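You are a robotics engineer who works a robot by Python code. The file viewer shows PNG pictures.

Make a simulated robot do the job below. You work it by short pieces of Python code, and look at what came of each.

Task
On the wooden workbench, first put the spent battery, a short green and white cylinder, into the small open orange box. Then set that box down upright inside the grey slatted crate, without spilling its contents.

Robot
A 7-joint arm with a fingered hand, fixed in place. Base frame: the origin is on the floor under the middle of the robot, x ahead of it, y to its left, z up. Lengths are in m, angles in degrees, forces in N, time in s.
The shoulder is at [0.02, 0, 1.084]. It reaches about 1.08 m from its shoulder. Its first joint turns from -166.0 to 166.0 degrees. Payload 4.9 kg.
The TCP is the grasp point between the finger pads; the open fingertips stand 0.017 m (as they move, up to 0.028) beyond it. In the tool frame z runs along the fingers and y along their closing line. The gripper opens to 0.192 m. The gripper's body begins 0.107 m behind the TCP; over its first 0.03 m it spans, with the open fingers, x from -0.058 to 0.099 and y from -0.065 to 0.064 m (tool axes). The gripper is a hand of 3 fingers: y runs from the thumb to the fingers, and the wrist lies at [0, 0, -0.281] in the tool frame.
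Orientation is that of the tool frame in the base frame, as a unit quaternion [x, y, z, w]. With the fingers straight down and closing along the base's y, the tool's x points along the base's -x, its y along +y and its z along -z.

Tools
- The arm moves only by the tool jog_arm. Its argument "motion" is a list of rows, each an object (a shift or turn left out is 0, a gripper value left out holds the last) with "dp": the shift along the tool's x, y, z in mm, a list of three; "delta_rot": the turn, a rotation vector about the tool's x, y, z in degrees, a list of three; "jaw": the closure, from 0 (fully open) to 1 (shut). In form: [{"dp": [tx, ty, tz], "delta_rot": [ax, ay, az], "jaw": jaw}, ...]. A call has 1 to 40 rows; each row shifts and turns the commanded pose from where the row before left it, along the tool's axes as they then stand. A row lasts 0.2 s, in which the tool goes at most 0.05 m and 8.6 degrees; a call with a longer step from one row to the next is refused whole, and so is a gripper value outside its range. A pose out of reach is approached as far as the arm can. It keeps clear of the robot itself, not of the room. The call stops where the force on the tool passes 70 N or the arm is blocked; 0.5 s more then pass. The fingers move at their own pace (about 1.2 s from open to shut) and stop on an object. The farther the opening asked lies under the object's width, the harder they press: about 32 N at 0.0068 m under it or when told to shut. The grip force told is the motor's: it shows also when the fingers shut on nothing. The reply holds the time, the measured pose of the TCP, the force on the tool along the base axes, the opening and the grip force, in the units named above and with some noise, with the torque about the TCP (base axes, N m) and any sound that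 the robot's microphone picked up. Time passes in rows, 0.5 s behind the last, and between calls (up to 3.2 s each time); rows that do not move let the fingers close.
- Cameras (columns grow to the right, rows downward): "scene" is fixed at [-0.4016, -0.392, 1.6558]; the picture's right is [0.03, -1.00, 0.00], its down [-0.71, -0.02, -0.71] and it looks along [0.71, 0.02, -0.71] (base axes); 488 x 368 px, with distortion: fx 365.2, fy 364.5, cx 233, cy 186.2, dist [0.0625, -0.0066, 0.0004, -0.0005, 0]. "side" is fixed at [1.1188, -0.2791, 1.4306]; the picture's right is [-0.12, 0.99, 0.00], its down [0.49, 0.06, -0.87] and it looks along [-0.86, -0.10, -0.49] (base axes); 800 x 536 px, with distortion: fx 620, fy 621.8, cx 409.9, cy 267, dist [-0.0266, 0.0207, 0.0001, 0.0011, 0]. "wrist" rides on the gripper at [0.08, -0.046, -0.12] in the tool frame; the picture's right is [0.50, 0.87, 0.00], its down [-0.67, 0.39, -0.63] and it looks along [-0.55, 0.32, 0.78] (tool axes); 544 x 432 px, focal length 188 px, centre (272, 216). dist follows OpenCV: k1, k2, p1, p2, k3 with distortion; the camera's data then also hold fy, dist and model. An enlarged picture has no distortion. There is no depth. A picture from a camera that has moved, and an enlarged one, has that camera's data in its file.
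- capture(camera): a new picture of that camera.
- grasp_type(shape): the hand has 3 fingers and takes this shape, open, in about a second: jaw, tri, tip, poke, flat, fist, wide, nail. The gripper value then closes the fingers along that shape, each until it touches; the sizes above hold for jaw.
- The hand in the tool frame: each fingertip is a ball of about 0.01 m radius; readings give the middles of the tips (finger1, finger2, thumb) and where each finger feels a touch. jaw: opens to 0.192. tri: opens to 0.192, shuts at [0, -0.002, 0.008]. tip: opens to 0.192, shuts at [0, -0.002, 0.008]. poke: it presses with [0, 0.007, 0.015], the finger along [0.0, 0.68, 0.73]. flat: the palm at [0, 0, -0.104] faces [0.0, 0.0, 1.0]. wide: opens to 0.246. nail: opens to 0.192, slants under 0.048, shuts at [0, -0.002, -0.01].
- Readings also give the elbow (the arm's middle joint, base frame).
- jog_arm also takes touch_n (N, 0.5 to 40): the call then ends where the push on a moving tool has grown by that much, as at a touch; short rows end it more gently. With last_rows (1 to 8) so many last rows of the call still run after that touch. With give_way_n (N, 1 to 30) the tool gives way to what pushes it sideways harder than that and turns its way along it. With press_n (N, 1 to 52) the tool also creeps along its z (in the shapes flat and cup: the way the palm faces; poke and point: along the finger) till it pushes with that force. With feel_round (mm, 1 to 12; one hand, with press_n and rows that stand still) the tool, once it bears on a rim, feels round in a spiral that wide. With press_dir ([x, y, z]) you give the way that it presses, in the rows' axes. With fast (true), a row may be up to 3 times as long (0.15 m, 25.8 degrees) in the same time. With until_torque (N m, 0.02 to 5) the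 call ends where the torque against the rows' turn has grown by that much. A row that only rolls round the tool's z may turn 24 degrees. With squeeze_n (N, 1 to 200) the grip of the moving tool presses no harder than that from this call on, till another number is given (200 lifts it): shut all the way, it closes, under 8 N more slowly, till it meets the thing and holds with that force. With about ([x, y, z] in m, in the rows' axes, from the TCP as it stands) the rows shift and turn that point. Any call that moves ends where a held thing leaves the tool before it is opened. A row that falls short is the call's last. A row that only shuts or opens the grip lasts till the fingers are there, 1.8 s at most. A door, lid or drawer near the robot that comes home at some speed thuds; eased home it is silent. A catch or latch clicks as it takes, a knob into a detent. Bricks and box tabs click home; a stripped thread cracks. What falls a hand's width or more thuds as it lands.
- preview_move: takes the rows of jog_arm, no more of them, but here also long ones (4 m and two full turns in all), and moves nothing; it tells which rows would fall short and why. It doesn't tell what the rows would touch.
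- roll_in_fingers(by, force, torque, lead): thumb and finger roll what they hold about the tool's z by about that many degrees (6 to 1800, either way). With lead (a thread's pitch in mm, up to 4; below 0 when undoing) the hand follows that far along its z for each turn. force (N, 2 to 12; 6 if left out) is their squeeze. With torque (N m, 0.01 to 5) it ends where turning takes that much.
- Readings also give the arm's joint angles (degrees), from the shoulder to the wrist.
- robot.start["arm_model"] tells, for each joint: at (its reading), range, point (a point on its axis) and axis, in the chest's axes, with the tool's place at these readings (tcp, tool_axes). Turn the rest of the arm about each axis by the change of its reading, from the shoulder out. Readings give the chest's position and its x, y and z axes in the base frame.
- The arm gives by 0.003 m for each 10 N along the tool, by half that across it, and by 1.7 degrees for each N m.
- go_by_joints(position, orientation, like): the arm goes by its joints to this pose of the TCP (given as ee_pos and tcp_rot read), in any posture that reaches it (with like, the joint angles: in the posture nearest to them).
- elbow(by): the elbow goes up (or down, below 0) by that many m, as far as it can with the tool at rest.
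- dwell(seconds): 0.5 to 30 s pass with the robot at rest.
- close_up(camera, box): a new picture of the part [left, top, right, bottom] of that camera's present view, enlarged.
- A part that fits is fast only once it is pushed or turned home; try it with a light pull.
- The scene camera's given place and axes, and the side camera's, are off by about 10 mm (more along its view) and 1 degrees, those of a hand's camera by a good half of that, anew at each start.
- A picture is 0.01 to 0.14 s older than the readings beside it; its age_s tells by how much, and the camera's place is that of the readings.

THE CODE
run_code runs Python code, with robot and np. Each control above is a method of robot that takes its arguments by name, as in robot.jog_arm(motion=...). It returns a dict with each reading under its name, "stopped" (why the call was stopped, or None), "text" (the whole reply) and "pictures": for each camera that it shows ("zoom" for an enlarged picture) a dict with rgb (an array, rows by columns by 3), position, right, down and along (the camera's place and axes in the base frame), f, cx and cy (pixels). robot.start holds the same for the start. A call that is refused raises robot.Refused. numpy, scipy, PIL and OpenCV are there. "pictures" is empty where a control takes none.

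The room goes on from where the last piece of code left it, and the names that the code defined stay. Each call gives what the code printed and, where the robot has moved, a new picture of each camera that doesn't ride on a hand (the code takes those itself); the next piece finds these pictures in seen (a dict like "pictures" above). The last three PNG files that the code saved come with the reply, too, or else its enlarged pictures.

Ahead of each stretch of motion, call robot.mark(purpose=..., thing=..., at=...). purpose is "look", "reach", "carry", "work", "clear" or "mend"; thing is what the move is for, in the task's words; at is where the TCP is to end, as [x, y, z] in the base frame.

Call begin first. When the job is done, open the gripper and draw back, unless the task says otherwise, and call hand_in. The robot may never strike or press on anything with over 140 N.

Request:
begin()

```text
The code runs in /workdir/runs/start0.
clock: 0.0
ee_pos: [0.5516, -0.1592, 1.1685]
tcp_rot: [0.0, 1.0, 0.001, 0.001]
ft_force: [-0.5, 0.6, -0.3]
moment: [-0.01, 0.0, 0.0]
width: 0.1919
grip_force: 0.0
shape: jaw
fingertips: [[0.0917, 0.0527, 0.0087], [-0.0909, 0.053, 0.0075], [0.0, -0.1054, 0.0076]]
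joint angles: [9.6, 11.3, 6.1, 74.3, 0.0, 88.3, -99.6]
elbow: [0.1437, -0.0183, 1.4224]
chest position: [-0.0003, 0.0007, 1.0837]
chest axes: [[1.0, 0.0004, -0.0001], [-0.0004, 1.0, 0.0], [0.0001, 0.0, 1.0]]
at 0 s; pictures: scene, side
```

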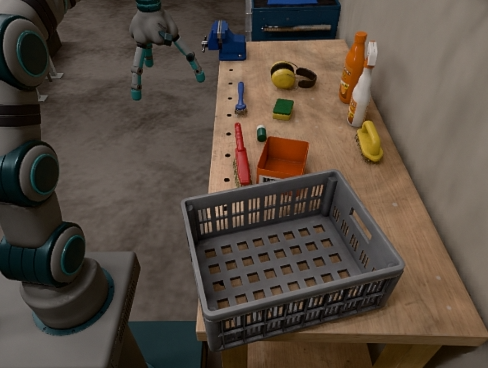

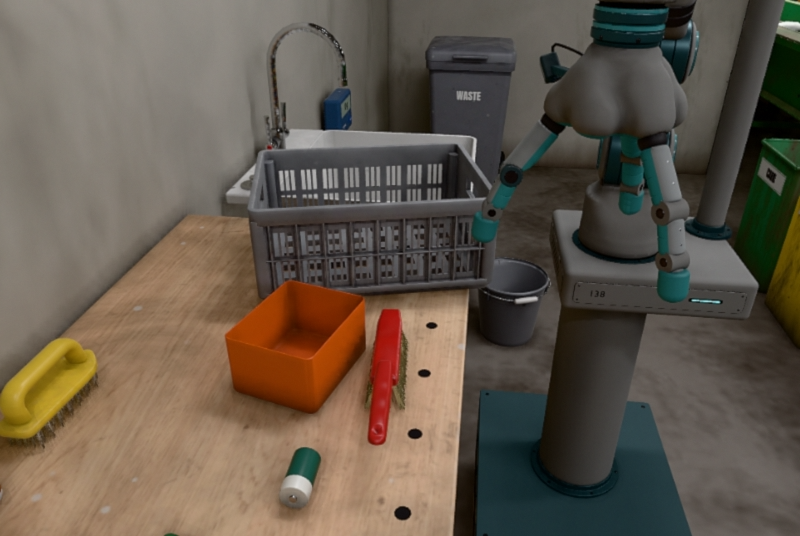

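```python
import cv2
from PIL import Image
print(robot.start.keys())
print(robot.start["arm_model"])
for k,v in robot.start["pictures"].items():
    print(k,{a:b for a,b in v.items() if a!='rgb'})
z1=robot.close_up(camera="side",box=[200,260,440,530])
z2=robot.close_up(camera="scene",box=[220,105,330,195])
w=robot.capture(camera="wrist")
for n,r in (("z1",z1),("z2",z2),("w",w)):
    for k,v in r["pictures"].items():
        print(k,v['rgb'].shape,{a:b for a,b in v.items() if a!='rgb'})
        Image.fromarray(v['rgb']).save(n+".png")
```

```text
dict_keys(['stopped', 'text', 'clock', 'ee_pos', 'tcp_rot', 'ft_force', 'moment', 'width', 'grip_force', 'shape', 'fingertips', 'joint angles', 'elbow', 'chest position', 'chest axes', 'pictures', 'arm_model'])
{'at': [9.56, 11.28, 6.09, 74.3, -0.01, 88.32, -99.59], 'range': [[-164.0, 164.0], [-84.0, 118.0], [-26.0, 95.0], [2.0, 147.0], [-164.0, 164.0], [-115.0, 115.0], [-172.0, 172.0]], 'point': [[0.0199, 0.0, -0.1732], [0.0199, 0.0, 0.0002], [0.0548, -0.0059, 0.1776], [0.1453, -0.0212, 0.3384], [0.2793, -0.0437, 0.3741], [0.5504, -0.1586, 0.3657], [0.5504, -0.1586, 0.2957]], 'axis': [[0.0001, 0.0, -1.0], [0.1662, 0.9861, 0.0], [0.1662, 0.9861, 0.0], [0.1662, 0.9861, 0.0], [0.9857, -0.1661, -0.0291], [0.1661, 0.9861, -0.0001], [0.0002, -0.0001, -1.0]], 'slides': [False, False, False, False, False, False, False], 'tcp': [0.5504, -0.1586, 0.0846], 'tool_axes': [[-1.0, -0.0004, -0.0002], [-0.0004, 1.0, -0.0001], [0.0002, -0.0001, -1.0]]}
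scene {'position': array([-0.4016, -0.392 ,  1.6558]), 'right': array([ 0.0255, -0.9997,  0.    ]), 'down': array([-0.7064, -0.018 , -0.7076]), 'along': array([ 0.7073,  0.018 , -0.7066]), 'f': 365.2, 'cx': 233.0, 'cy': 186.2, 'fy': 364.5, 'dist': array([ 0.0625, -0.0066,  0.0004, -0.0005,  0.    ]), 'model': 'radial', 'age_s': 0.109}
wrist {'position': array([ 0.4703, -0.2041,  1.2862]), 'right': array([-5.011e-01,  8.654e-01, -3.000e-04]), 'down': array([0.6717, 0.3892, 0.6303]), 'along': array([ 0.5456,  0.3156, -0.7763]), 'f': 187.9, 'cx': 272.0, 'cy': 216.0, 'age_s': 0.043}
side {'position': array([ 1.1188, -0.2791,  1.4306]), 'right': array([-0.1204,  0.9927,  0.    ]), 'down': array([ 0.4876,  0.0591, -0.8711]), 'along': array([-0.8647, -0.1048, -0.4912]), 'f': 620.0, 'cx': 409.9, 'cy': 267.0, 'fy': 621.8, 'dist': array([-0.0266,  0.0207,  0.0001,  0.0011,  0.    ]), 'model': 'radial', 'age_s': 0.105}
zoom (538, 800, 3) {'position': array([ 1.1188, -0.2791,  1.4306]), 'right': array([-0.1204,  0.9927,  0.    ]), 'down': array([ 0.4876,  0.0591, -0.8711]), 'along': array([-0.8647, -0.1048, -0.4912]), 'f': 1230.0, 'cx': 579.9, 'cy': 13.8, 'age_s': 0.105}
zoom (372, 488, 3) {'position': array([-0.4016, -0.392 ,  1.6558]), 'right': array([ 0.0255, -0.9997,  0.    ]), 'down': array([-0.7064, -0.018 , -0.7076]), 'along': array([ 0.7073,  0.018 , -0.7066]), 'f': 1512.1, 'cx': 70.9, 'cy': 335.6, 'age_s': 0.109}
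wrist (432, 544, 3) {'position': array([ 0.4703, -0.2041,  1.2862]), 'right': array([-5.011e-01,  8.654e-01, -3.000e-04]), 'down': array([0.6717, 0.3892, 0.6303]), 'along': array([ 0.5456,  0.3156, -0.7763]), 'f': 187.9, 'cx': 272.0, 'cy': 216.0, 'age_s': 0.043}
at 0 s; pictures: z1.png, z2.png, w.png
```

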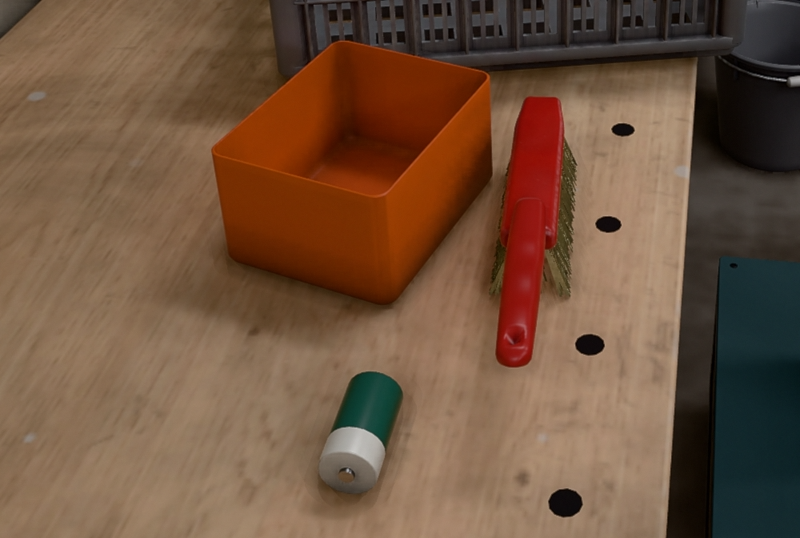

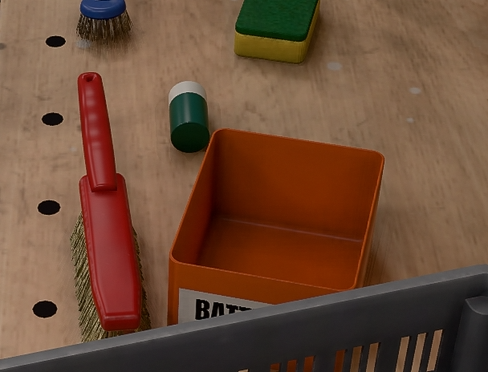

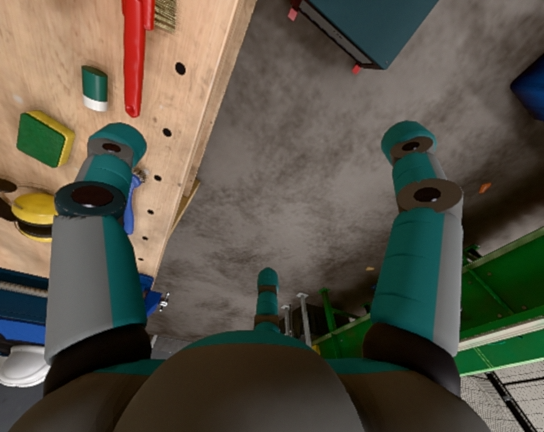

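```python
def zoom(cam,box,name=None):
    r=robot.close_up(camera=cam,box=box); v=r["pictures"]["zoom"]
    if name: Image.fromarray(v['rgb']).save(name+".png")
    return v
def cap(cam,name=None):
    v=robot.capture(camera=cam)["pictures"][cam]
    if name: Image.fromarray(v['rgb']).save(name+".png")
    return v
def ray(c,u,v):
    fx=c['f']; fy=c.get('fy',fx)
    if 'dist' in c:
        K=np.array([[fx,0,c['cx']],[0,fy,c['cy']],[0,0,1]])
        x,y=cv2.undistortPoints(np.array([[[u,v]]],float),K,np.array(c['dist']))[0,0]
    else: x,y=(u-c['cx'])/fx,(v-c['cy'])/fy
    d=np.array(c['along'])+x*np.array(c['right'])+y*np.array(c['down'])
    return np.array(c['position']),d/np.linalg.norm(d)
def proj(c,P):
    d=np.array(P)-c['position']; x,y,z=d@c['right'],d@c['down'],d@c['along']
    x/=z;y/=z
    if 'dist' in c:
        k1,k2,p1,p2,k3=c['dist'];r2=x*x+y*y;s=1+k1*r2+k2*r2*r2+k3*r2**3
        x,y=x*s+2*p1*x*y+p2*(r2+2*x*x),y*s+p1*(r2+2*y*y)+2*p2*x*y
    return np.array([c['f']*x+c['cx'],c.get('fy',c['f'])*y+c['cy']])
def tri(*obs):
    A=np.zeros((3,3));b=np.zeros(3);R=[ray(*o) for o in obs]
    for p,d in R:
        M=np.eye(3)-np.outer(d,d);A+=M;b+=M@p
    X=np.linalg.solve(A,b)
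    return X,[round(float(np.linalg.norm(np.cross(X-p,d))),4) for p,d in R]
def onz(c,u,v,z):
    p,d=ray(c,u,v);return p+d*(z-p[2])/d[2]
np.set_printoptions(precision=4,suppress=True)
Z1=z1["pictures"]["zoom"];Z2=z2["pictures"]["zoom"];W0=w["pictures"]["wrist"]
S0=robot.start["pictures"]["scene"];D0=robot.start["pictures"]["side"]
for n,a,b in [("box far-left(scene)",(384,196),(216,129)),("box far right",(213,151),(384,153)),("near left",(489,73),(170,258)),
  ("hole1",(565,502),(55,41)),("hole2",(590,344),(52,119)),("hole3",(608,224),(49,207)),("hole4",(623,129),(45,309)),("brush hole",(517,336),(89,77)),("bat",(361,430),(189,116))]:
    print(n,*tri((Z1,*a),(Z2,*b)))
C1=zoom("scene",[170,155,420,360],"c1")
C2=zoom("side",[230,120,520,320],"c2")
C3=zoom("side",[440,0,740,320],"c3")
```

```text
box far-left(scene) [ 0.5246 -0.4766  0.9544] [0.0022, 0.0022]
box far right [ 0.4943 -0.5996  0.957 ] [0.0026, 0.0026]
near left [ 0.3764 -0.4381  0.9554] [0.0026, 0.0026]
hole1 [ 0.7033 -0.3436  0.9111] [0.0065, 0.0065]
hole2 [ 0.5923 -0.3442  0.9108] [0.0072, 0.0072]
hole3 [ 0.4819 -0.3452  0.9105] [0.0076, 0.0076]
hole4 [ 0.3707 -0.3458  0.9099] [0.0081, 0.0081]
brush hole [ 0.6162 -0.3781  0.9359] [0.0027, 0.0027]
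bat [ 0.6424 -0.4644  0.8788] [0.0016, 0.0016]
at 0 s; pictures: c1.png, c2.png, c3.png
```

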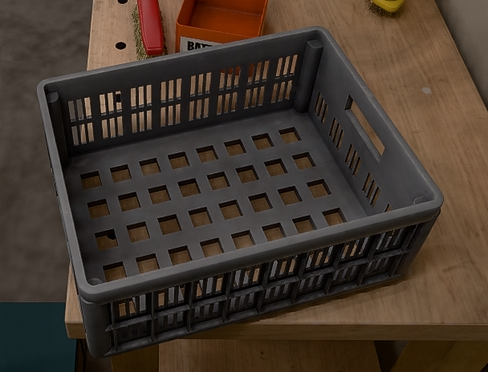

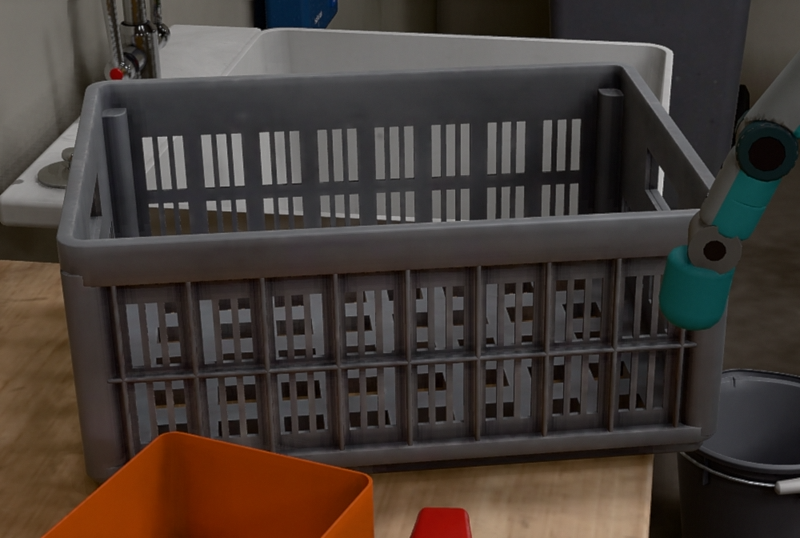

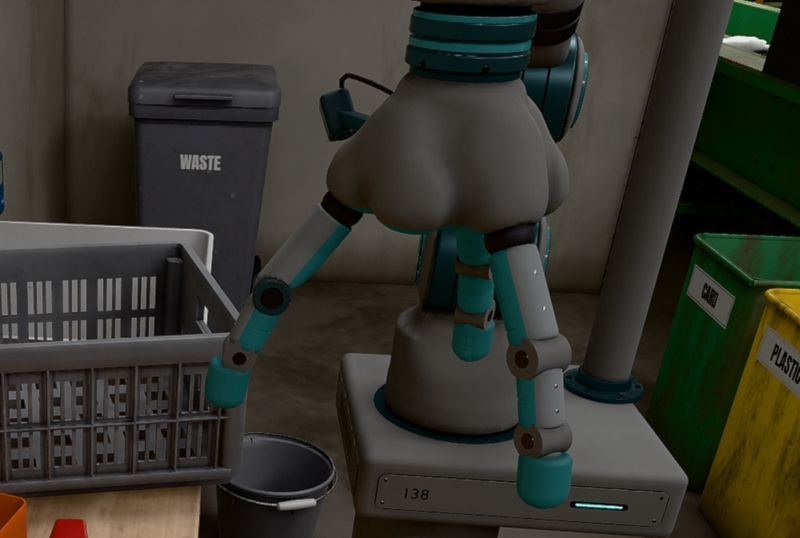

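```python
from scipy.spatial.transform import Rotation as Rot
def tips(r):
    R=Rot.from_quat(r['tcp_rot']).as_matrix();return np.array(r['ee_pos'])+np.array(r['fingertips'])@R.T
T0=tips(robot.start);print(T0)
F1=zoom("scene",[115,30,220,110])
F2=zoom("side",[460,150,710,320])
def show(c,name,pts=(),s=1,px=()):
    im=c['rgb'].copy()
    if s!=1: im=cv2.resize(im,None,fx=s,fy=s,interpolation=cv2.INTER_CUBIC)
    for P in pts:
        u,v=(proj(c,P)+.5)*s-.5
        cv2.drawMarker(im,(int(round(u)),int(round(v))),(255,255,0),cv2.MARKER_CROSS,9,1)
    for u,v in px:
        cv2.drawMarker(im,(int(round((u+.5)*s-.5)),int(round((v+.5)*s-.5))),(255,0,255),cv2.MARKER_TILTED_CROSS,7,1)
    Image.fromarray(im).save(name+".png")
show(F1,"f1",T0,2);show(F2,"f2",T0);show(W0,"w",T0,2)
print([proj(F1,t)*2 for t in T0],[proj(F2,t) for t in T0],[proj(W0,t)*2 for t in T0])
```

```text
[[ 0.4599 -0.1065  1.1597]
 [ 0.6425 -0.1062  1.1613]
 [ 0.5516 -0.2646  1.1607]]
[array([161.2754, 521.016 ]), array([284.403 , 222.7574]), array([752.0479, 367.8686])] [array([561.7286, 155.3628]), array([697.2388, 416.9193]), array([105.4821, 242.2753])] [array([817.3869, 283.6028]), array([541.4183, 559.1455]), array([259.0269, 284.9073])]
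at 0 s; pictures: f1.png, f2.png, w.png
```

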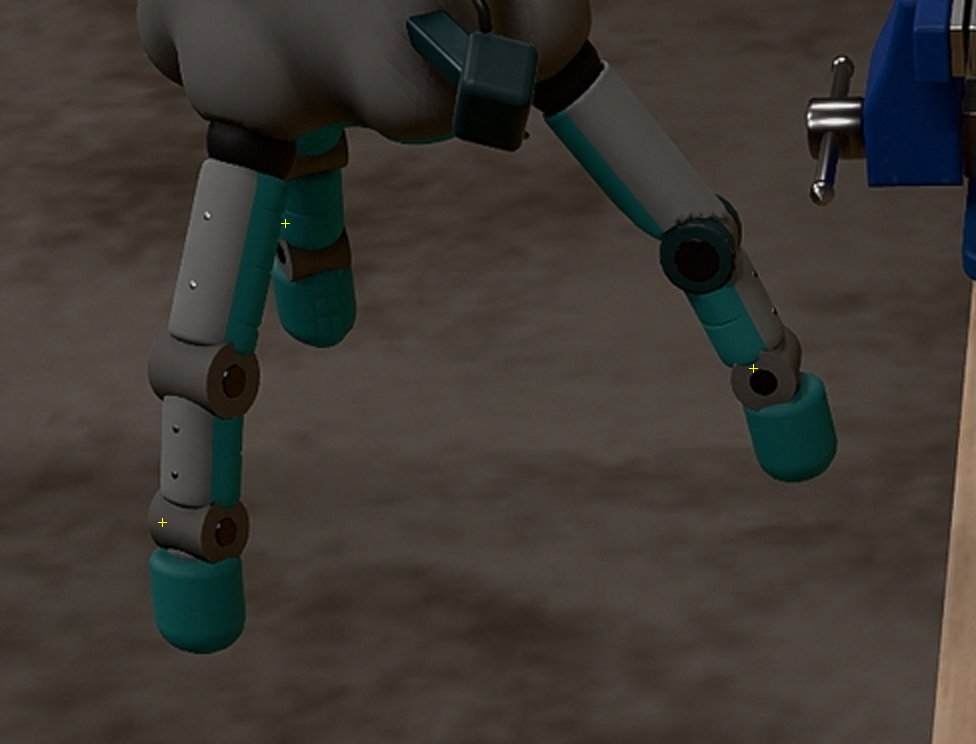

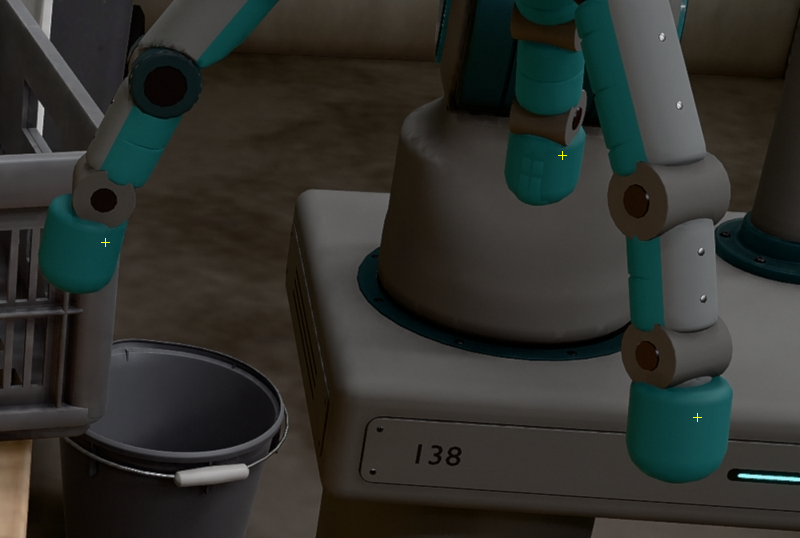

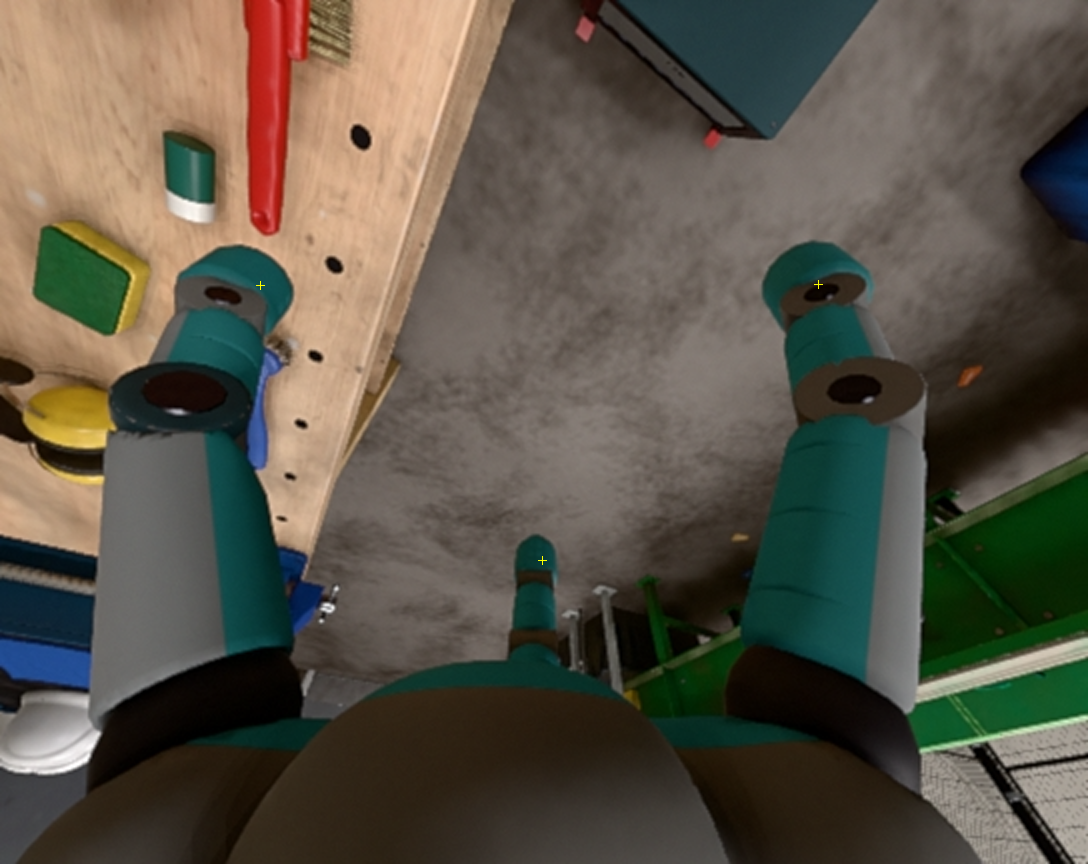

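```python
B1=zoom("side",[215,270,385,420]);B2=zoom("scene",[245,120,320,190]);B3=zoom("side",[250,435,350,515])
show(B1,"b1",s=1.5);show(B2,"b2",s=2);show(B3,"b3")
for b in (B1,B2,B3):print(b['rgb'].shape,b['f'])
```

```text
(538, 800, 3) 2218.3
(372, 488, 3) 1944.6
(538, 800, 3) 4125.4
at 0 s; pictures: b1.png, b2.png, b3.png
```

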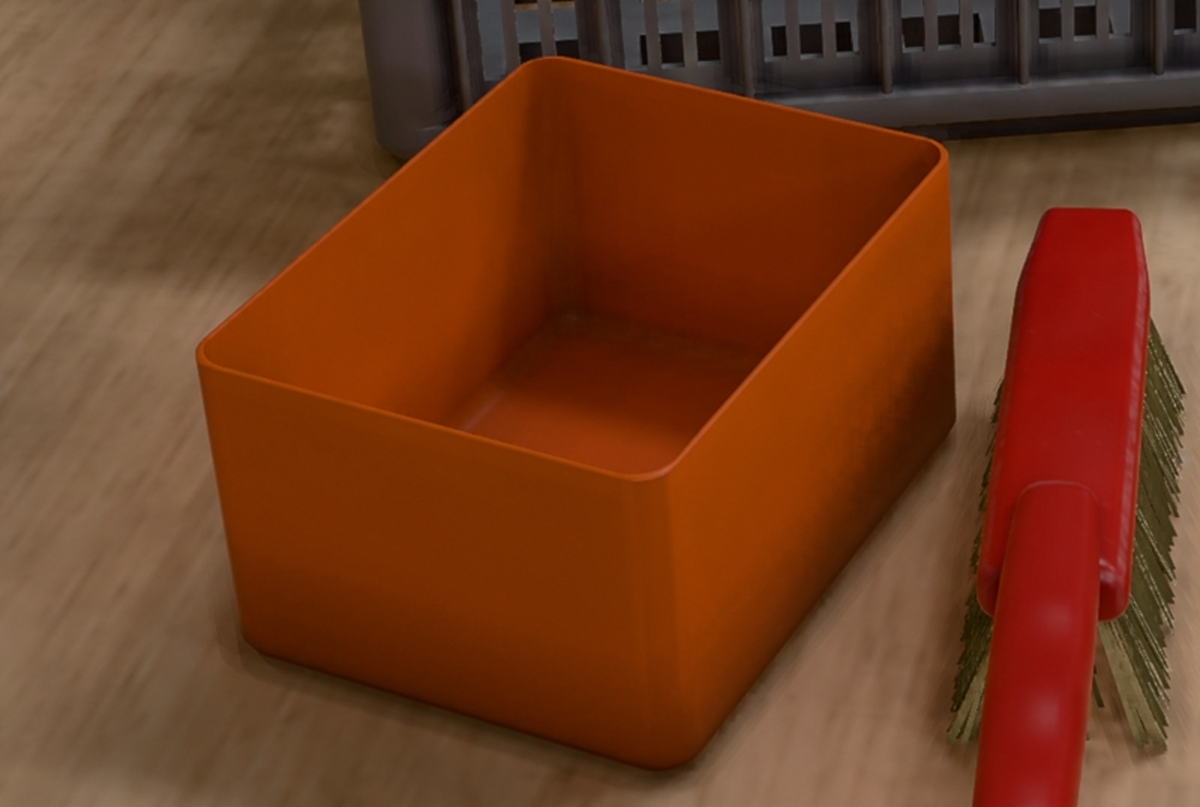

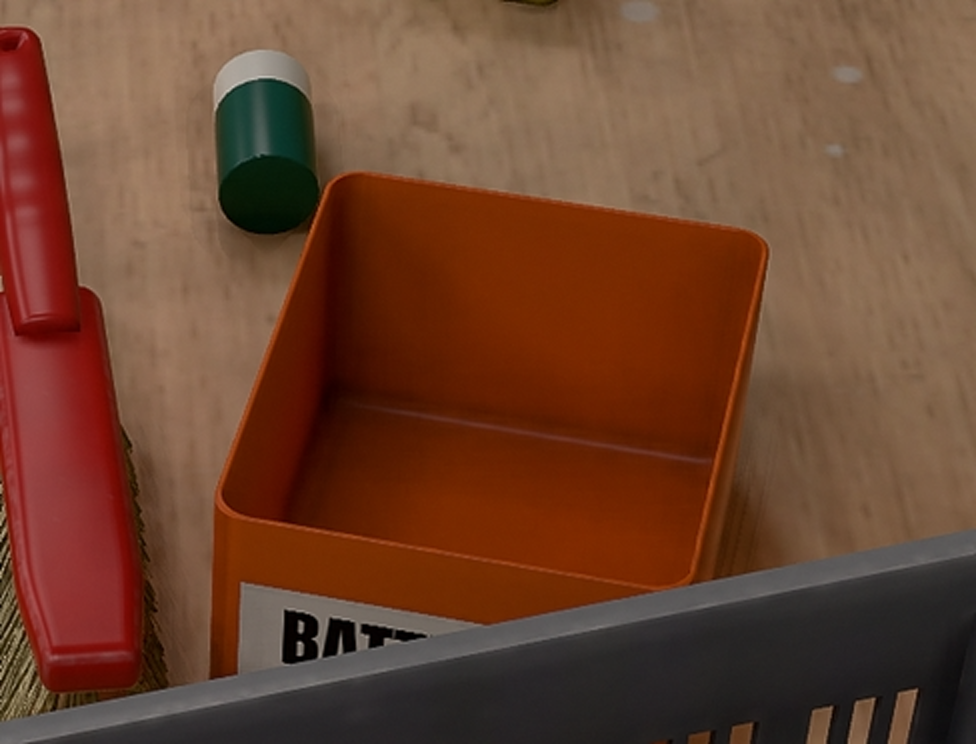

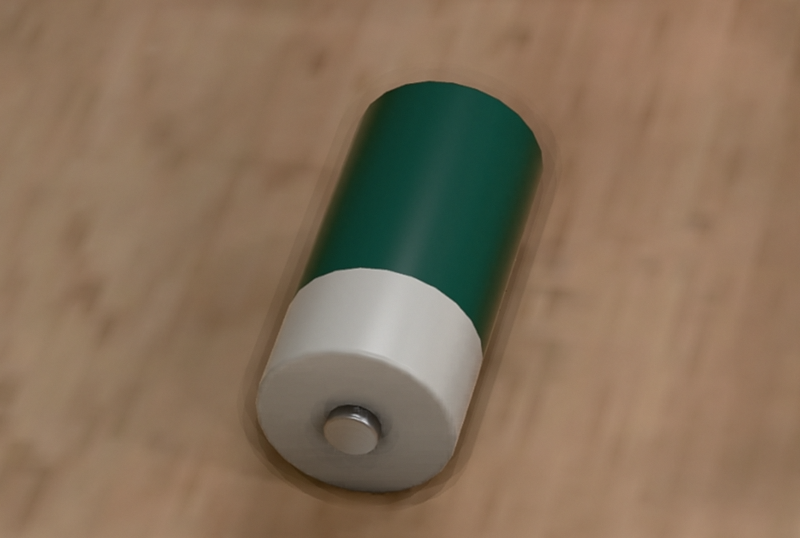

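```python
from scipy.optimize import least_squares
def h(u,v,s): return ((u+.5)/s-.5,(v+.5)/s-.5)
def blob(c,u,v,r):
    g=c['rgb'].astype(float).mean(2);u0,v0=int(u),int(v)
    p=g[v0-r:v0+r+1,u0-r:u0+r+1];bg=np.percentile(p,75);m=np.clip((bg*0.8-p)/(bg*0.8-p.min()),0,1);m[m<.2]=0
    yy,xx=np.mgrid[-r:r+1,-r:r+1];return (u0+(m*xx).sum()/m.sum(),v0+(m*yy).sum()/m.sum())
for uv in [(360,136),(334,264),(315,356),(301,423),(290,476),(35,198),(260,218)]: print(uv,onz(W0,*h(*uv,2),0.88))
for uv in [(640,11),(847,74),(835,151)]: print('sc',uv,onz(B2,*h(*uv,2),0.88))
for uv in [(105,510),(37,497),(137,308)]: print('sd',uv,onz(D0,*uv,0.88))
for uv in [(565,502),(590,344),(608,224),(623,129)]: print('sd hole',uv,onz(Z1,*uv,0.88))
for uv in [(55,41),(52,119),(49,207),(45,309)]: print('sc hole',uv,onz(Z2,*uv,0.88))
E1=zoom("scene",[205,25,345,135]);show(E1,"e1",s=2)
E2=zoom("side",[0,380,240,535]);show(E2,"e2")
```

```text
(360, 136) [ 0.5538 -0.3369  0.88  ]
(334, 264) [ 0.6718 -0.3359  0.88  ]
(315, 356) [ 0.7914 -0.3353  0.88  ]
(301, 423) [ 0.9079 -0.3349  0.88  ]
(290, 476) [ 1.0265 -0.3343  0.88  ]
(35, 198) [ 0.7503 -0.5864  0.88  ]
(260, 218) [ 0.664 -0.405  0.88 ]
sc (640, 11) [ 0.7184 -0.5965  0.88  ]
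sc (847, 74) [ 0.6835 -0.6626  0.88  ]
sc (835, 151) [ 0.6404 -0.6529  0.88  ]
sd (105, 510) [ 0.7145 -0.658   0.88  ]
sd (37, 497) [ 0.7078 -0.7418  0.88  ]
sd (137, 308) [ 0.3374 -0.8212  0.88  ]
sd hole (565, 502) [ 0.6782 -0.3405  0.88  ]
sd hole (590, 344) [ 0.5608 -0.3404  0.88  ]
sd hole (608, 224) [ 0.4443 -0.3411  0.88  ]
sd hole (623, 129) [ 0.3274 -0.3411  0.88  ]
sc hole (55, 41) [ 0.7506 -0.3483  0.88  ]
sc hole (52, 119) [ 0.6343 -0.3496  0.88  ]
sc hole (49, 207) [ 0.5189 -0.3512  0.88  ]
sc hole (45, 309) [ 0.4023 -0.3524  0.88  ]
at 0 s; pictures: e1.png, e2.png
```

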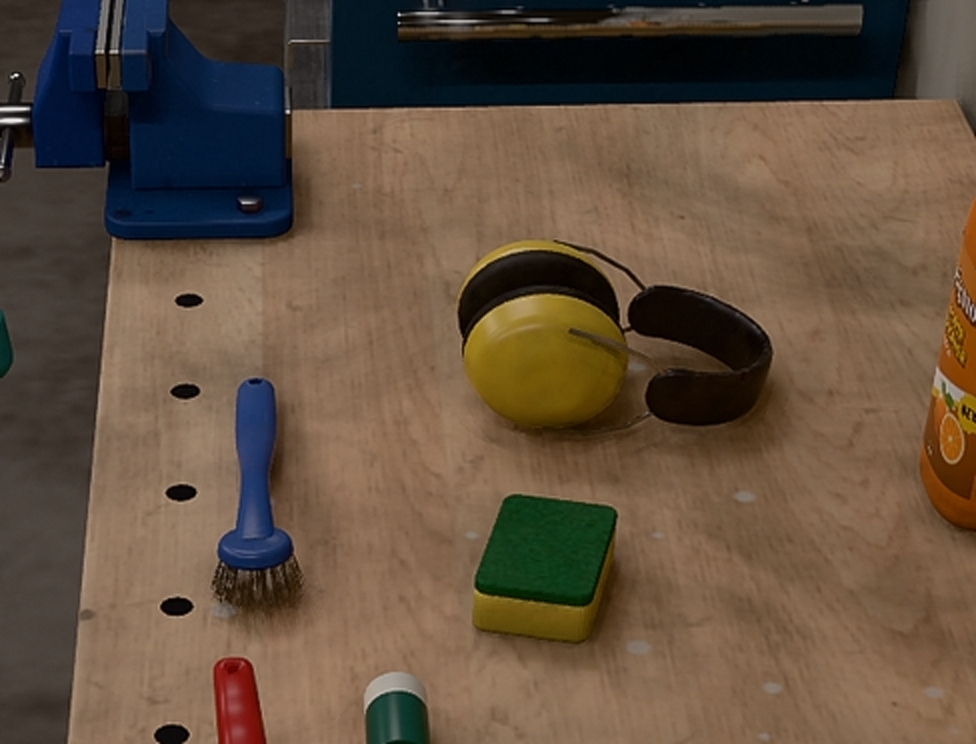

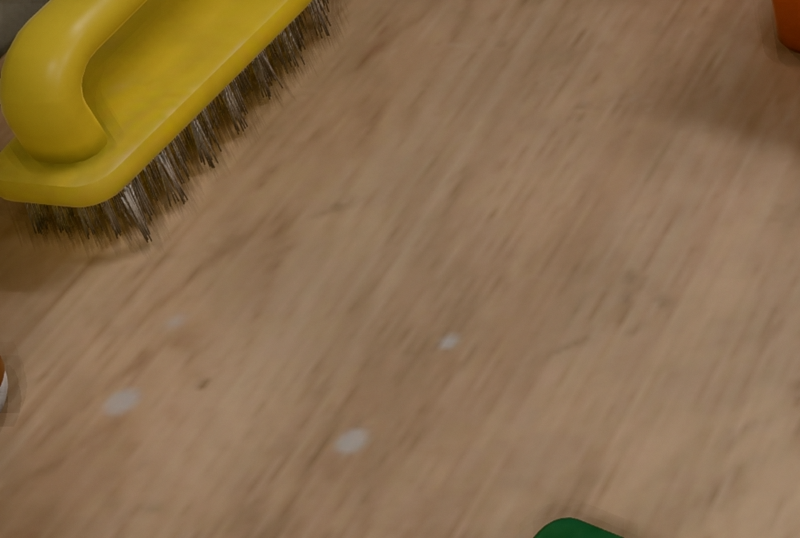

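```python
# landmarks: name -> list of (cam id, picture, u, v, sigma px)
def O(cid,c,u,v,s=1,sig=1.0): return (cid,c,*h(u,v,s),sig)
def Ob(cid,c,u,v,s,r,sig): return (cid,c,*blob(c,*h(u,v,s),r),sig)
bench={
 'hA':[Ob(1,Z1,565,502,1,24,1),Ob(0,Z2,52,119,1,15,1.5),Ob(2,W0,334,264,2,8,.5)],
 'hB':[Ob(1,Z1,590,344,1,22,1),Ob(0,Z2,49,207,1,15,1.5),Ob(2,W0,360,136,2,10,.5)],
 'hC':[Ob(1,Z1,608,224,1,18,1),Ob(0,Z2,45,309,1,16,1.5)],
 'hD':[Ob(0,Z2,55,41,1,13,1.5),Ob(2,W0,315,356,2,6,.5)],
 'hE':[Ob(0,E1,181,492,2,11,1.5),Ob(2,W0,301,423,2,5,.5)],
 'hF':[Ob(0,E1,185,391,2,11,1.5),Ob(2,W0,290,476,2,5,.5)],
 's1':[O(1,E2,350,441,1,2),O(0,B2,847,74,2,2)],
 's2':[O(1,E2,450,342,1,2),O(0,B2,835,151,2,2)],
 's3':[O(1,E2,121,402,1,2),O(0,E1,933,692,2,2)],
 's4':[O(2,W0,35,198,2,1),O(0,B2,640,11,2,2)]}
rim={'r1':[O(1,B1,655,478,1.5,4),O(0,B2,337,179,2,3)],'r2':[O(1,B1,201,355,1.5,4),O(0,B2,763,239,2,3)],
     'r3':[O(1,B1,941,146,1.5,4),O(0,B2,222,506,2,3)],'r4':[O(1,B1,541,59,1.5,4),O(0,B2,686,584,2,4)]}
crate={'k1':[O(1,C2,66,241,1,4),O(0,C1,324,29,1,2)],'k2':[O(1,C2,95,84,1,4),O(0,C1,440,203,1,2)],'k3':[O(1,C2,627,66,1,4),O(0,C1,84,294,1,2)]}
free={'bh':[O(1,Z1,517,334,1,3),O(0,Z2,89,76,1,2),O(2,W0,260,218,2,1)]}
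known=[(T0[0],[O(0,F1,198,612,2,3),O(1,F2,543,174,1,4)]),(T0[1],[O(0,F1,316,311,2,3),O(1,F2,678,442,1,4),O(2,W0,536,555,2,2)]),(T0[2],[O(0,F1,792,442,2,3),O(1,F2,80,260,1,4)])]
def corr(c,q):
    c=dict(c);R=Rot.from_rotvec(q[3:6]).as_matrix()
    c['position']=np.array(c['position'])+q[:3]
    for k in('right','down','along'):c[k]=R@np.array(c[k])
    return c
def fit():
    groups=[bench,rim,crate];names=[(gi,n) for gi,g in enumerate(groups) for n in g]
    x0=[0]*18+[0.86,0.95,1.0]
    for gi,n in names: o=groups[gi][n][0];x0+=list(onz(o[1],o[2],o[3],x0[18+gi])[:2])
    for n in free: x0+=list(tri(*[o[1:4] for o in free[n]])[0])
    def res(x):
        r=[]
        for i in range(3):
            s=1 if i<2 else .6
            r+=list(x[6*i:6*i+3]/(0.009*s))+list(x[6*i+3:6*i+6]/np.radians(.9*s))
        def add(P,obs):
            for cid,c,u,v,sg in obs: r.extend((proj(corr(c,x[6*cid:6*cid+6]),P)-[u,v])/sg)
        k=21
        for gi,n in names: add([x[k],x[k+1],x[18+gi]],groups[gi][n]);k+=2
        for n in free: add(x[k:k+3],free[n]);k+=3
        for P,obs in known: add(P,obs)
        return np.array(r)
    s=least_squares(res,np.array(x0,float),x_scale=0.01);x=s.x
    cov=np.linalg.inv(s.jac.T@s.jac);sd=np.sqrt(np.diag(cov))
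    print('cost',s.cost,len(s.fun),'z',x[18:21],sd[18:21]);print(x[:18].reshape(3,6));print(np.round(s.fun,1))
    out={}
    for j,(gi,n) in enumerate(names): out[n]=np.array([x[21+2*j],x[22+2*j],x[18+gi]]);print(n,out[n],sd[21+2*j:23+2*j])
    print(x[-3:])
    return x[:18].reshape(3,6),out,x[18]
Q,L,ZB=fit()
```

```text
cost 7.98160082925284 110 z [0.8826 0.9708 1.0477] [0.002  0.0018 0.0028]
[[ 0.0147  0.0072  0.0031  0.0225 -0.0082 -0.0073]
 [-0.0043  0.0046 -0.0017  0.0071  0.0091  0.0001]
 [-0.0033  0.0021  0.0029  0.0049 -0.002  -0.0003]]
[ 1.6  0.8  0.3  1.4 -0.5 -0.5 -0.5  0.5 -0.2  0.5  0.6  0.  -0.6  0.4
  0.5  0.5 -0.2 -0.   0.   0.1  0.1  0.1  0.1 -0.1  0.   0.1  0.1 -0.1
  0.1 -0.1  0.1 -0.2  0.2 -0.2 -0.   0.  -0.   0.   0.1  0.3 -0.   0.2
  0.2  0.4  0.   0.3  0.1  0.1  0.3  0.1 -0.2 -0.2 -0.3 -0.2  0.   0.1
  0.2  0.3  0.1 -0.2 -0.  -0.3  0.1 -0.3  0.1 -0.5 -0.4 -0.1 -0.4  0.2
  0.2  0.4  0.2  0.3 -0.5 -0.1 -0.6  0.2 -0.3  0.5 -0.3  0.6  0.5  0.1
  0.4 -0.3 -0.2 -0.7 -0.2 -0.2 -0.3  0.  -0.4  0.  -0.1 -0.1  0.5  0.1
  0.1  0.6  0.1 -0.7 -0.6 -0.4 -0.1  0.1 -0.6  0.1  1.   0. ]
hA [ 0.6699 -0.332   0.8826] [0.0022 0.0014]
hB [ 0.5515 -0.3324  0.8826] [0.0022 0.0014]
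hC [ 0.433  -0.3328  0.8826] [0.0025 0.0016]
hD [ 0.7887 -0.3314  0.8826] [0.0029 0.0019]
hE [ 0.9076 -0.331   0.8826] [0.0038 0.0023]
hF [ 1.026  -0.3308  0.8826] [0.0049 0.0028]
s1 [ 0.7074 -0.6473  0.8826] [0.0033 0.003 ]
s2 [ 0.6647 -0.6364  0.8826] [0.0033 0.0029]
s3 [ 0.7024 -0.7303  0.8826] [0.0036 0.0035]
s4 [ 0.7464 -0.5812  0.8826] [0.0035 0.0029]
r1 [ 0.5342 -0.4622  0.9708] [0.003 0.002]
r2 [ 0.5026 -0.581   0.9708] [0.0035 0.0026]
r3 [ 0.3887 -0.4246  0.9708] [0.0032 0.0021]
r4 [ 0.3575 -0.5422  0.9708] [0.0038 0.0027]
k1 [ 0.2867 -0.6158  1.0477] [0.0047 0.0033]
k2 [ 0.0161 -0.6887  1.0477] [0.0051 0.0042]
k3 [-0.0876 -0.319   1.0477] [0.0046 0.0034]
[ 0.6256 -0.3645  0.957 ]
at 0 s; pictures: none, as the robot has not moved
```

```python
cS=lambda c:corr(c,Q[0]);cD=lambda c:corr(c,Q[1])
def sil(c,kind):
    return None
# outline points of the battery
o3=[(434,81),(400,88),(370,104),(335,193),(300,287),(275,343),(258,395),(268,442),(300,472),(345,489),(390,492),(435,476),(457,440),(483,350),(515,250),(542,160),(520,117),(480,91)]
o2=[h(u,v,2) for u,v in [(262,50),(232,58),(214,90),(216,140),(218,195),(235,222),(270,233),(303,222),(318,190),(314,135),(309,80),(290,56)]]
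def cyl(p,n=48):
    x,y,z,a,r,l=p;ax=np.array([np.cos(a),np.sin(a),0]);sd=np.array([-np.sin(a),np.cos(a),0]);t=np.linspace(0,2*np.pi,n,endpoint=False)
    ring=r*(np.outer(np.cos(t),sd)+np.outer(np.sin(t),[0,0,1]))
    return np.vstack([[x,y,z]+ring+ax*l/2,[x,y,z]+ring-ax*l/2])
def hullres(c,P,pts):
    H=cv2.convexHull(np.array([proj(c,q) for q in P],np.float32))
    return [cv2.pointPolygonTest(H,(float(u),float(v)),True) for u,v in pts]
s=least_squares(lambda p:np.r_[np.array(hullres(cD(B3),cyl(p),o3))/2,hullres(cS(B2),cyl(p),o2)],[0.65,-0.45,0.9,0,0.016,0.06],diff_step=None,x_scale=[.001,.001,.001,.02,.001,.001],jac=lambda p:np.array([(np.r_[np.array(hullres(cD(B3),cyl(p+e),o3))/2,hullres(cS(B2),cyl(p+e),o2)]-np.r_[np.array(hullres(cD(B3),cyl(p-e),o3))/2,hullres(cS(B2),cyl(p-e),o2)])/2e-4 for e in np.eye(6)*1e-4]).T)
BAT=s.x;print(BAT,np.degrees(BAT[3]),s.cost)
k4=L['k1']+L['k3']-L['k2'];print('k4',k4,onz(cS(C1),41,85,L['k1'][2]),'crate centre',(L['k1']+L['k3'])/2)
for uv in [(655,768),(245,643),(953,420)]:print('box bottom',onz(cD(B1),*h(*uv,1.5),ZB))
print('brush',[tri((cD(B1),*h(*a,1.5)),(cS(B2),*h(*b,2))) for a,b in [((1090,211),(92,655)),((1055,483),(45,318))]])
print('sponge',[onz(cS(E1),*h(*uv,2),ZB) for uv in [(475,628),(585,641)]])
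print('blue brush',[onz(cS(E1),*h(*uv,2),ZB) for uv in [(212,590),(303,590),(257,610)]])
print('crate floor',[onz(cS(C1),*uv,ZB+.008) for uv in [(72,155),(300,112),(200,200)]])
show(corr(W0,Q[2]),"w",cyl(BAT,12),2)
show(cS(S0),"s",[L[k] for k in L]+[k4],2)
```

```text
[ 0.6502 -0.4475  0.8988  0.004   0.0159  0.0577] 0.22675960654903002 3.5746552057519994
k4 [ 0.1831 -0.2461  1.0477] [ 0.1867 -0.2462  1.0477] crate centre [ 0.0996 -0.4674  1.0477]
box bottom [ 0.5327 -0.4691  0.8826]
box bottom [ 0.5019 -0.5818  0.8826]
box bottom [ 0.3875 -0.4242  0.8826]
brush [(array([ 0.3651, -0.3894,  0.9393]), [0.0002, 0.0002]), (array([ 0.4967, -0.3773,  0.9488]), [0.0006, 0.0006])]
sponge [array([ 0.7658, -0.4946,  0.8826]), array([ 0.7526, -0.5531,  0.8826])]
blue brush [array([ 0.8053, -0.3508,  0.8826]), array([ 0.8044, -0.4015,  0.8826]), array([ 0.7851, -0.376 ,  0.8826])]
crate floor [array([ 0.197 , -0.2708,  0.8906]), array([ 0.2776, -0.6069,  0.8906]), array([ 0.1223, -0.4491,  0.8906])]
at 0 s; pictures: w.png, s.png
```

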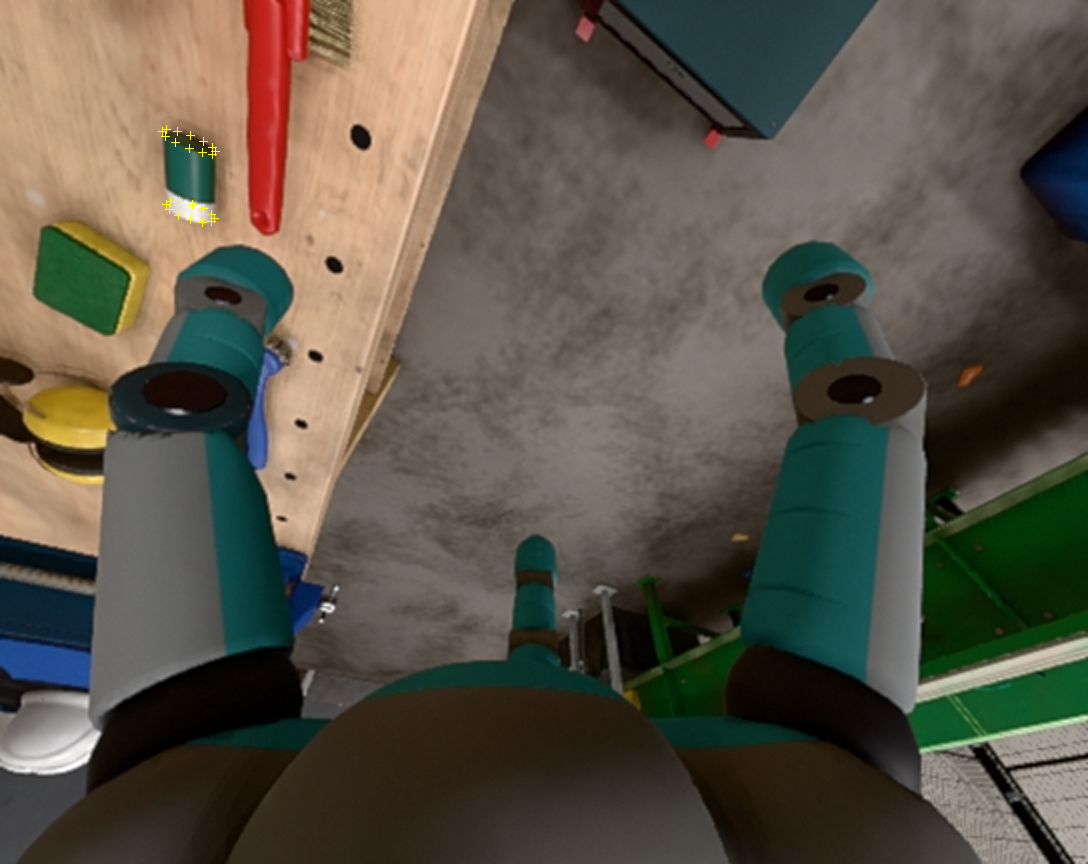

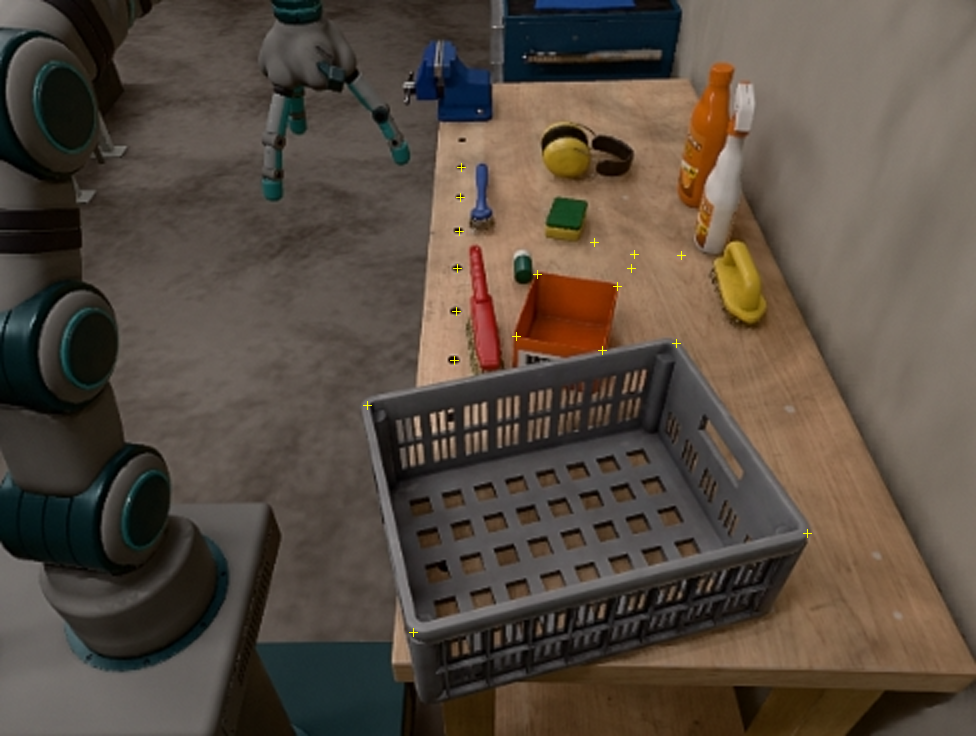

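```python
from scipy.interpolate import CubicSpline, PchipInterpolator
RD=np.diag([-1.,1,-1])
def Ryaw(y): return Rot.from_euler('z',y,degrees=True).as_matrix()@RD
def yaw_of(r):
    M=Rot.from_quat(r['tcp_rot']).as_matrix()@RD.T;return np.degrees(np.arctan2(M[1,0],M[0,0]))
def rows_from(r,poses,jaws=None):
    p=np.array(r['ee_pos']);R=Rot.from_quat(r['tcp_rot']).as_matrix();out=[]
    for i,(q,y) in enumerate(poses):
        Rn=Ryaw(y);row={'dp':[float(a) for a in R.T@(np.array(q)-p)*1000],'delta_rot':[float(a) for a in Rot.from_matrix(R.T@Rn).as_rotvec(degrees=True)]}
        if jaws is not None and jaws[i] is not None: row['jaw']=float(jaws[i])
        out.append(row);p=np.array(q);R=Rn
    return out
def ease(n):
    t=np.arange(1,n+1)/n;return 0.35*t+0.65*(3*t*t-2*t**3)
def bez(C,n):
    # rows evenly eased along a Bezier curve of [x,y,z,yaw]
    from math import comb
    C=np.array(C,float);m=len(C)-1;t=np.linspace(0,1,400)
    P=sum(np.outer(comb(m,i)*t**i*(1-t)**(m-i),C[i]) for i in range(m+1))
    d=np.diff(P,axis=0);s=np.r_[0,np.cumsum(np.hypot(np.linalg.norm(d[:,:3],axis=1),d[:,3]*0.004))];s/=s[-1]
    Pn=np.array([np.interp(ease(n),s,P[:,k]) for k in range(4)]).T
    return [(a[:3],a[3]) for a in Pn]
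def rep(r):
    for k in ('stopped','clock','ee_pos','tcp_rot','ft_force','moment','width','grip_force','fingertips','joint angles','elbow'): print(k,r.get(k))
    print('yaw',yaw_of(r))
cur=robot.start
GB=np.array([0.659,-0.4475])
BOXC=np.mean([L[k] for k in('r1','r2','r3','r4')],0);print(BOXC)
v=(L['r1']-L['r3']+L['r2']-L['r4']);u=(L['r1']-L['r2']+L['r3']-L['r4']);print(np.degrees(np.arctan2(v[1],v[0])),np.degrees(np.arctan2(u[1],u[0]))-90,np.linalg.norm(v)/2,np.linalg.norm(u)/2)
P1=bez([[*cur['ee_pos'],0],[0.62,-0.35,1.15,-55],[*GB,1.09,-90],[*GB,0.99,-90]],15)
rows=rows_from(cur,P1,list(np.minimum(1,np.arange(1,16)/8)*0.64))
print(max(np.linalg.norm(r['dp']) for r in rows),max(np.linalg.norm(r['delta_rot']) for r in rows))
print(robot.preview_move(motion=rows)['text'])
full=[([*GB,0.99],-90),([*GB,0.905],-90),([*GB,1.03],-90),([0.446,-0.5025,1.03],-104.7),([0.446,-0.5025,0.91],-104.7),([0.446,-0.5025,1.16],-104.7),([0.10,-0.467,1.16],-164.3),([0.10,-0.467,0.95],-164.3)]
print(robot.preview_move(motion=rows_from(cur,full))['text'])
```

```text
[ 0.4458 -0.5025  0.9708]
-14.744944689005338 -14.900255064424087 0.15026093662452042 0.12234406507724484
31.89529923519558 8.819627470695114
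would fall short: row 11, 12, 13, 14, 15 (row 11: the arm is stretched; short by 0.016 m and 4.0 degrees; no clear posture reaches the last pose from here; it does with the tool turned by [0.0, -15.0, 0.0] degrees about the base axes)
fingertips at the last pose, as now bent (base frame): [[0.71, -0.356, 0.982], [0.71, -0.538, 0.982], [0.551, -0.447, 0.983]]
would fall short: row 1, 3 (row 1: the arm is stretched; short by 0.016 m and 4.0 degrees; another posture of the arm reaches the last pose)
fingertips at the last pose, as now bent (base frame): [[0.2, -0.493, 0.943], [0.025, -0.543, 0.944], [0.07, -0.365, 0.943]]
at 0 s; pictures: scene, side
```

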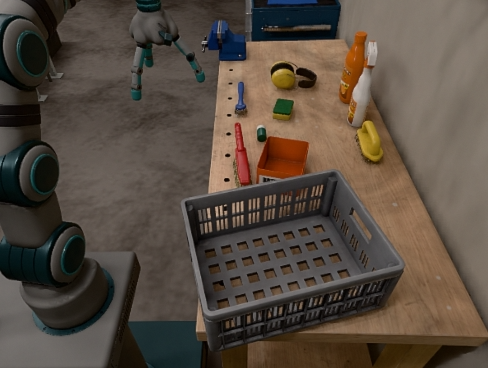

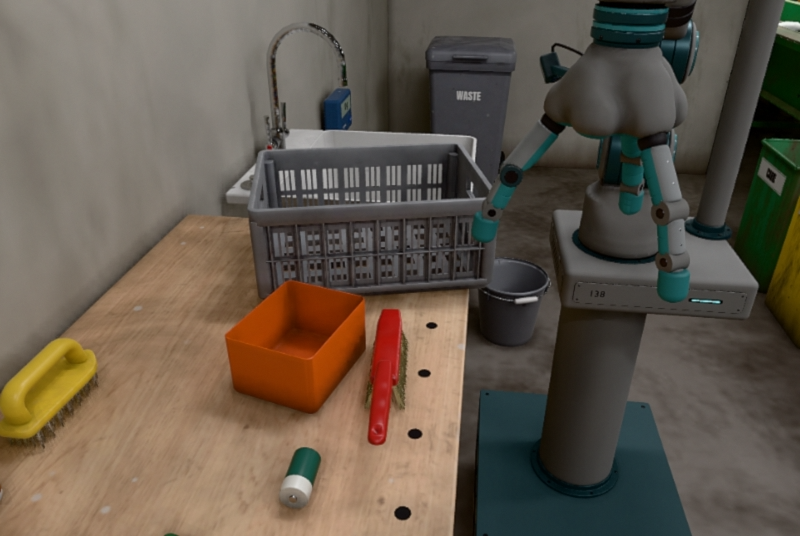

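```python
def Rp(a): return Rot.from_rotvec([a[4],a[5],0],degrees=True).as_matrix()@Ryaw(a[3])
def rows_from(r,poses,jaws=None):
    p=np.array(r['ee_pos']);R=Rot.from_quat(r['tcp_rot']).as_matrix();out=[]
    for i,a in enumerate(poses):
        q=np.array(a[:3]);Rn=Rp(a);row={'dp':[float(b) for b in R.T@(q-p)*1000],'delta_rot':[float(b) for b in Rot.from_matrix(R.T@Rn).as_rotvec(degrees=True)]}
        if jaws is not None and jaws[i] is not None: row['jaw']=float(jaws[i])
        out.append(row);p=q;R=Rn
    return out
def bez(C,n):
    from math import comb
    C=np.array(C,float);m=len(C)-1;t=np.linspace(0,1,400)
    P=sum(np.outer(comb(m,i)*t**i*(1-t)**(m-i),C[i]) for i in range(m+1))
    d=np.diff(P,axis=0);s=np.r_[0,np.cumsum(np.hypot(np.linalg.norm(d[:,:3],axis=1),np.linalg.norm(d[:,3:],axis=1)*0.005))];s/=s[-1]
    return list(np.array([np.interp(ease(n),s,P[:,k]) for k in range(6)]).T)
def mx(rows): print('max step',max(np.linalg.norm(r['dp']) for r in rows),max(np.linalg.norm(r['delta_rot']) for r in rows))
LEAN=[-6.0,-3.5]
P1=bez([[*cur['ee_pos'],0,0,0],[0.60,-0.30,1.12,-40,-4,-4],[0.655,-0.44,1.06,-80,-8,-6],[0.656,-0.443,0.975,-90,*LEAN]],16)
rows=rows_from(cur,P1,list(np.minimum(1,np.arange(1,17)/8)*0.64));mx(rows)
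print(np.array(P1))
print(robot.preview_move(motion=rows)['text'])
print([round(float(np.linalg.norm(a[:3]-0.281*Rp(a)[:,2]-[0.02,0,1.084])),3) for a in P1])
```

```text
max step 30.160402589330655 7.629379039598807
[[  0.5549  -0.1687   1.1652  -2.6897  -0.2689  -0.266 ]
 [  0.5597  -0.1824   1.1604  -6.6068  -0.6602  -0.6425]
 [  0.5658  -0.1999   1.1541 -11.5744  -1.1547  -1.1018]
 [  0.573   -0.2204   1.1465 -17.4165  -1.7323  -1.6155]
 [  0.5812  -0.2432   1.1376 -23.9577  -2.3711  -2.1558]
 [  0.5901  -0.2677   1.1276 -31.023   -3.0477  -2.6961]
 [  0.5994  -0.2931   1.1164 -38.4378  -3.7367  -3.2112]
 [  0.6089  -0.3189   1.104  -46.0268  -4.4114  -3.677 ]
 [  0.6183  -0.3441   1.0905 -53.6127  -5.0432  -4.0703]
 [  0.6274  -0.3682   1.0758 -61.0142  -5.6021  -4.3692]
 [  0.6357  -0.3901   1.0599 -68.0427  -6.0565  -4.5525]
 [  0.643   -0.4092   1.0429 -74.4964  -6.3738  -4.6005]
 [  0.6489  -0.4246   1.0249 -80.1521  -6.5234  -4.4979]
 [  0.6531  -0.4354   1.0064 -84.7587  -6.4853  -4.2432]
 [  0.6553  -0.4413   0.9889 -88.0708  -6.2778  -3.8739]
 [  0.656   -0.443    0.975  -90.      -6.      -3.5   ]]
every row is in reach
fingertips at the last pose, as now bent (base frame): [[0.708, -0.353, 0.961], [0.708, -0.534, 0.98], [0.549, -0.444, 0.961]]
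[0.666, 0.669, 0.673, 0.678, 0.684, 0.692, 0.701, 0.71, 0.72, 0.73, 0.74, 0.748, 0.755, 0.76, 0.763, 0.764]
at 0 s; pictures: scene, side
```

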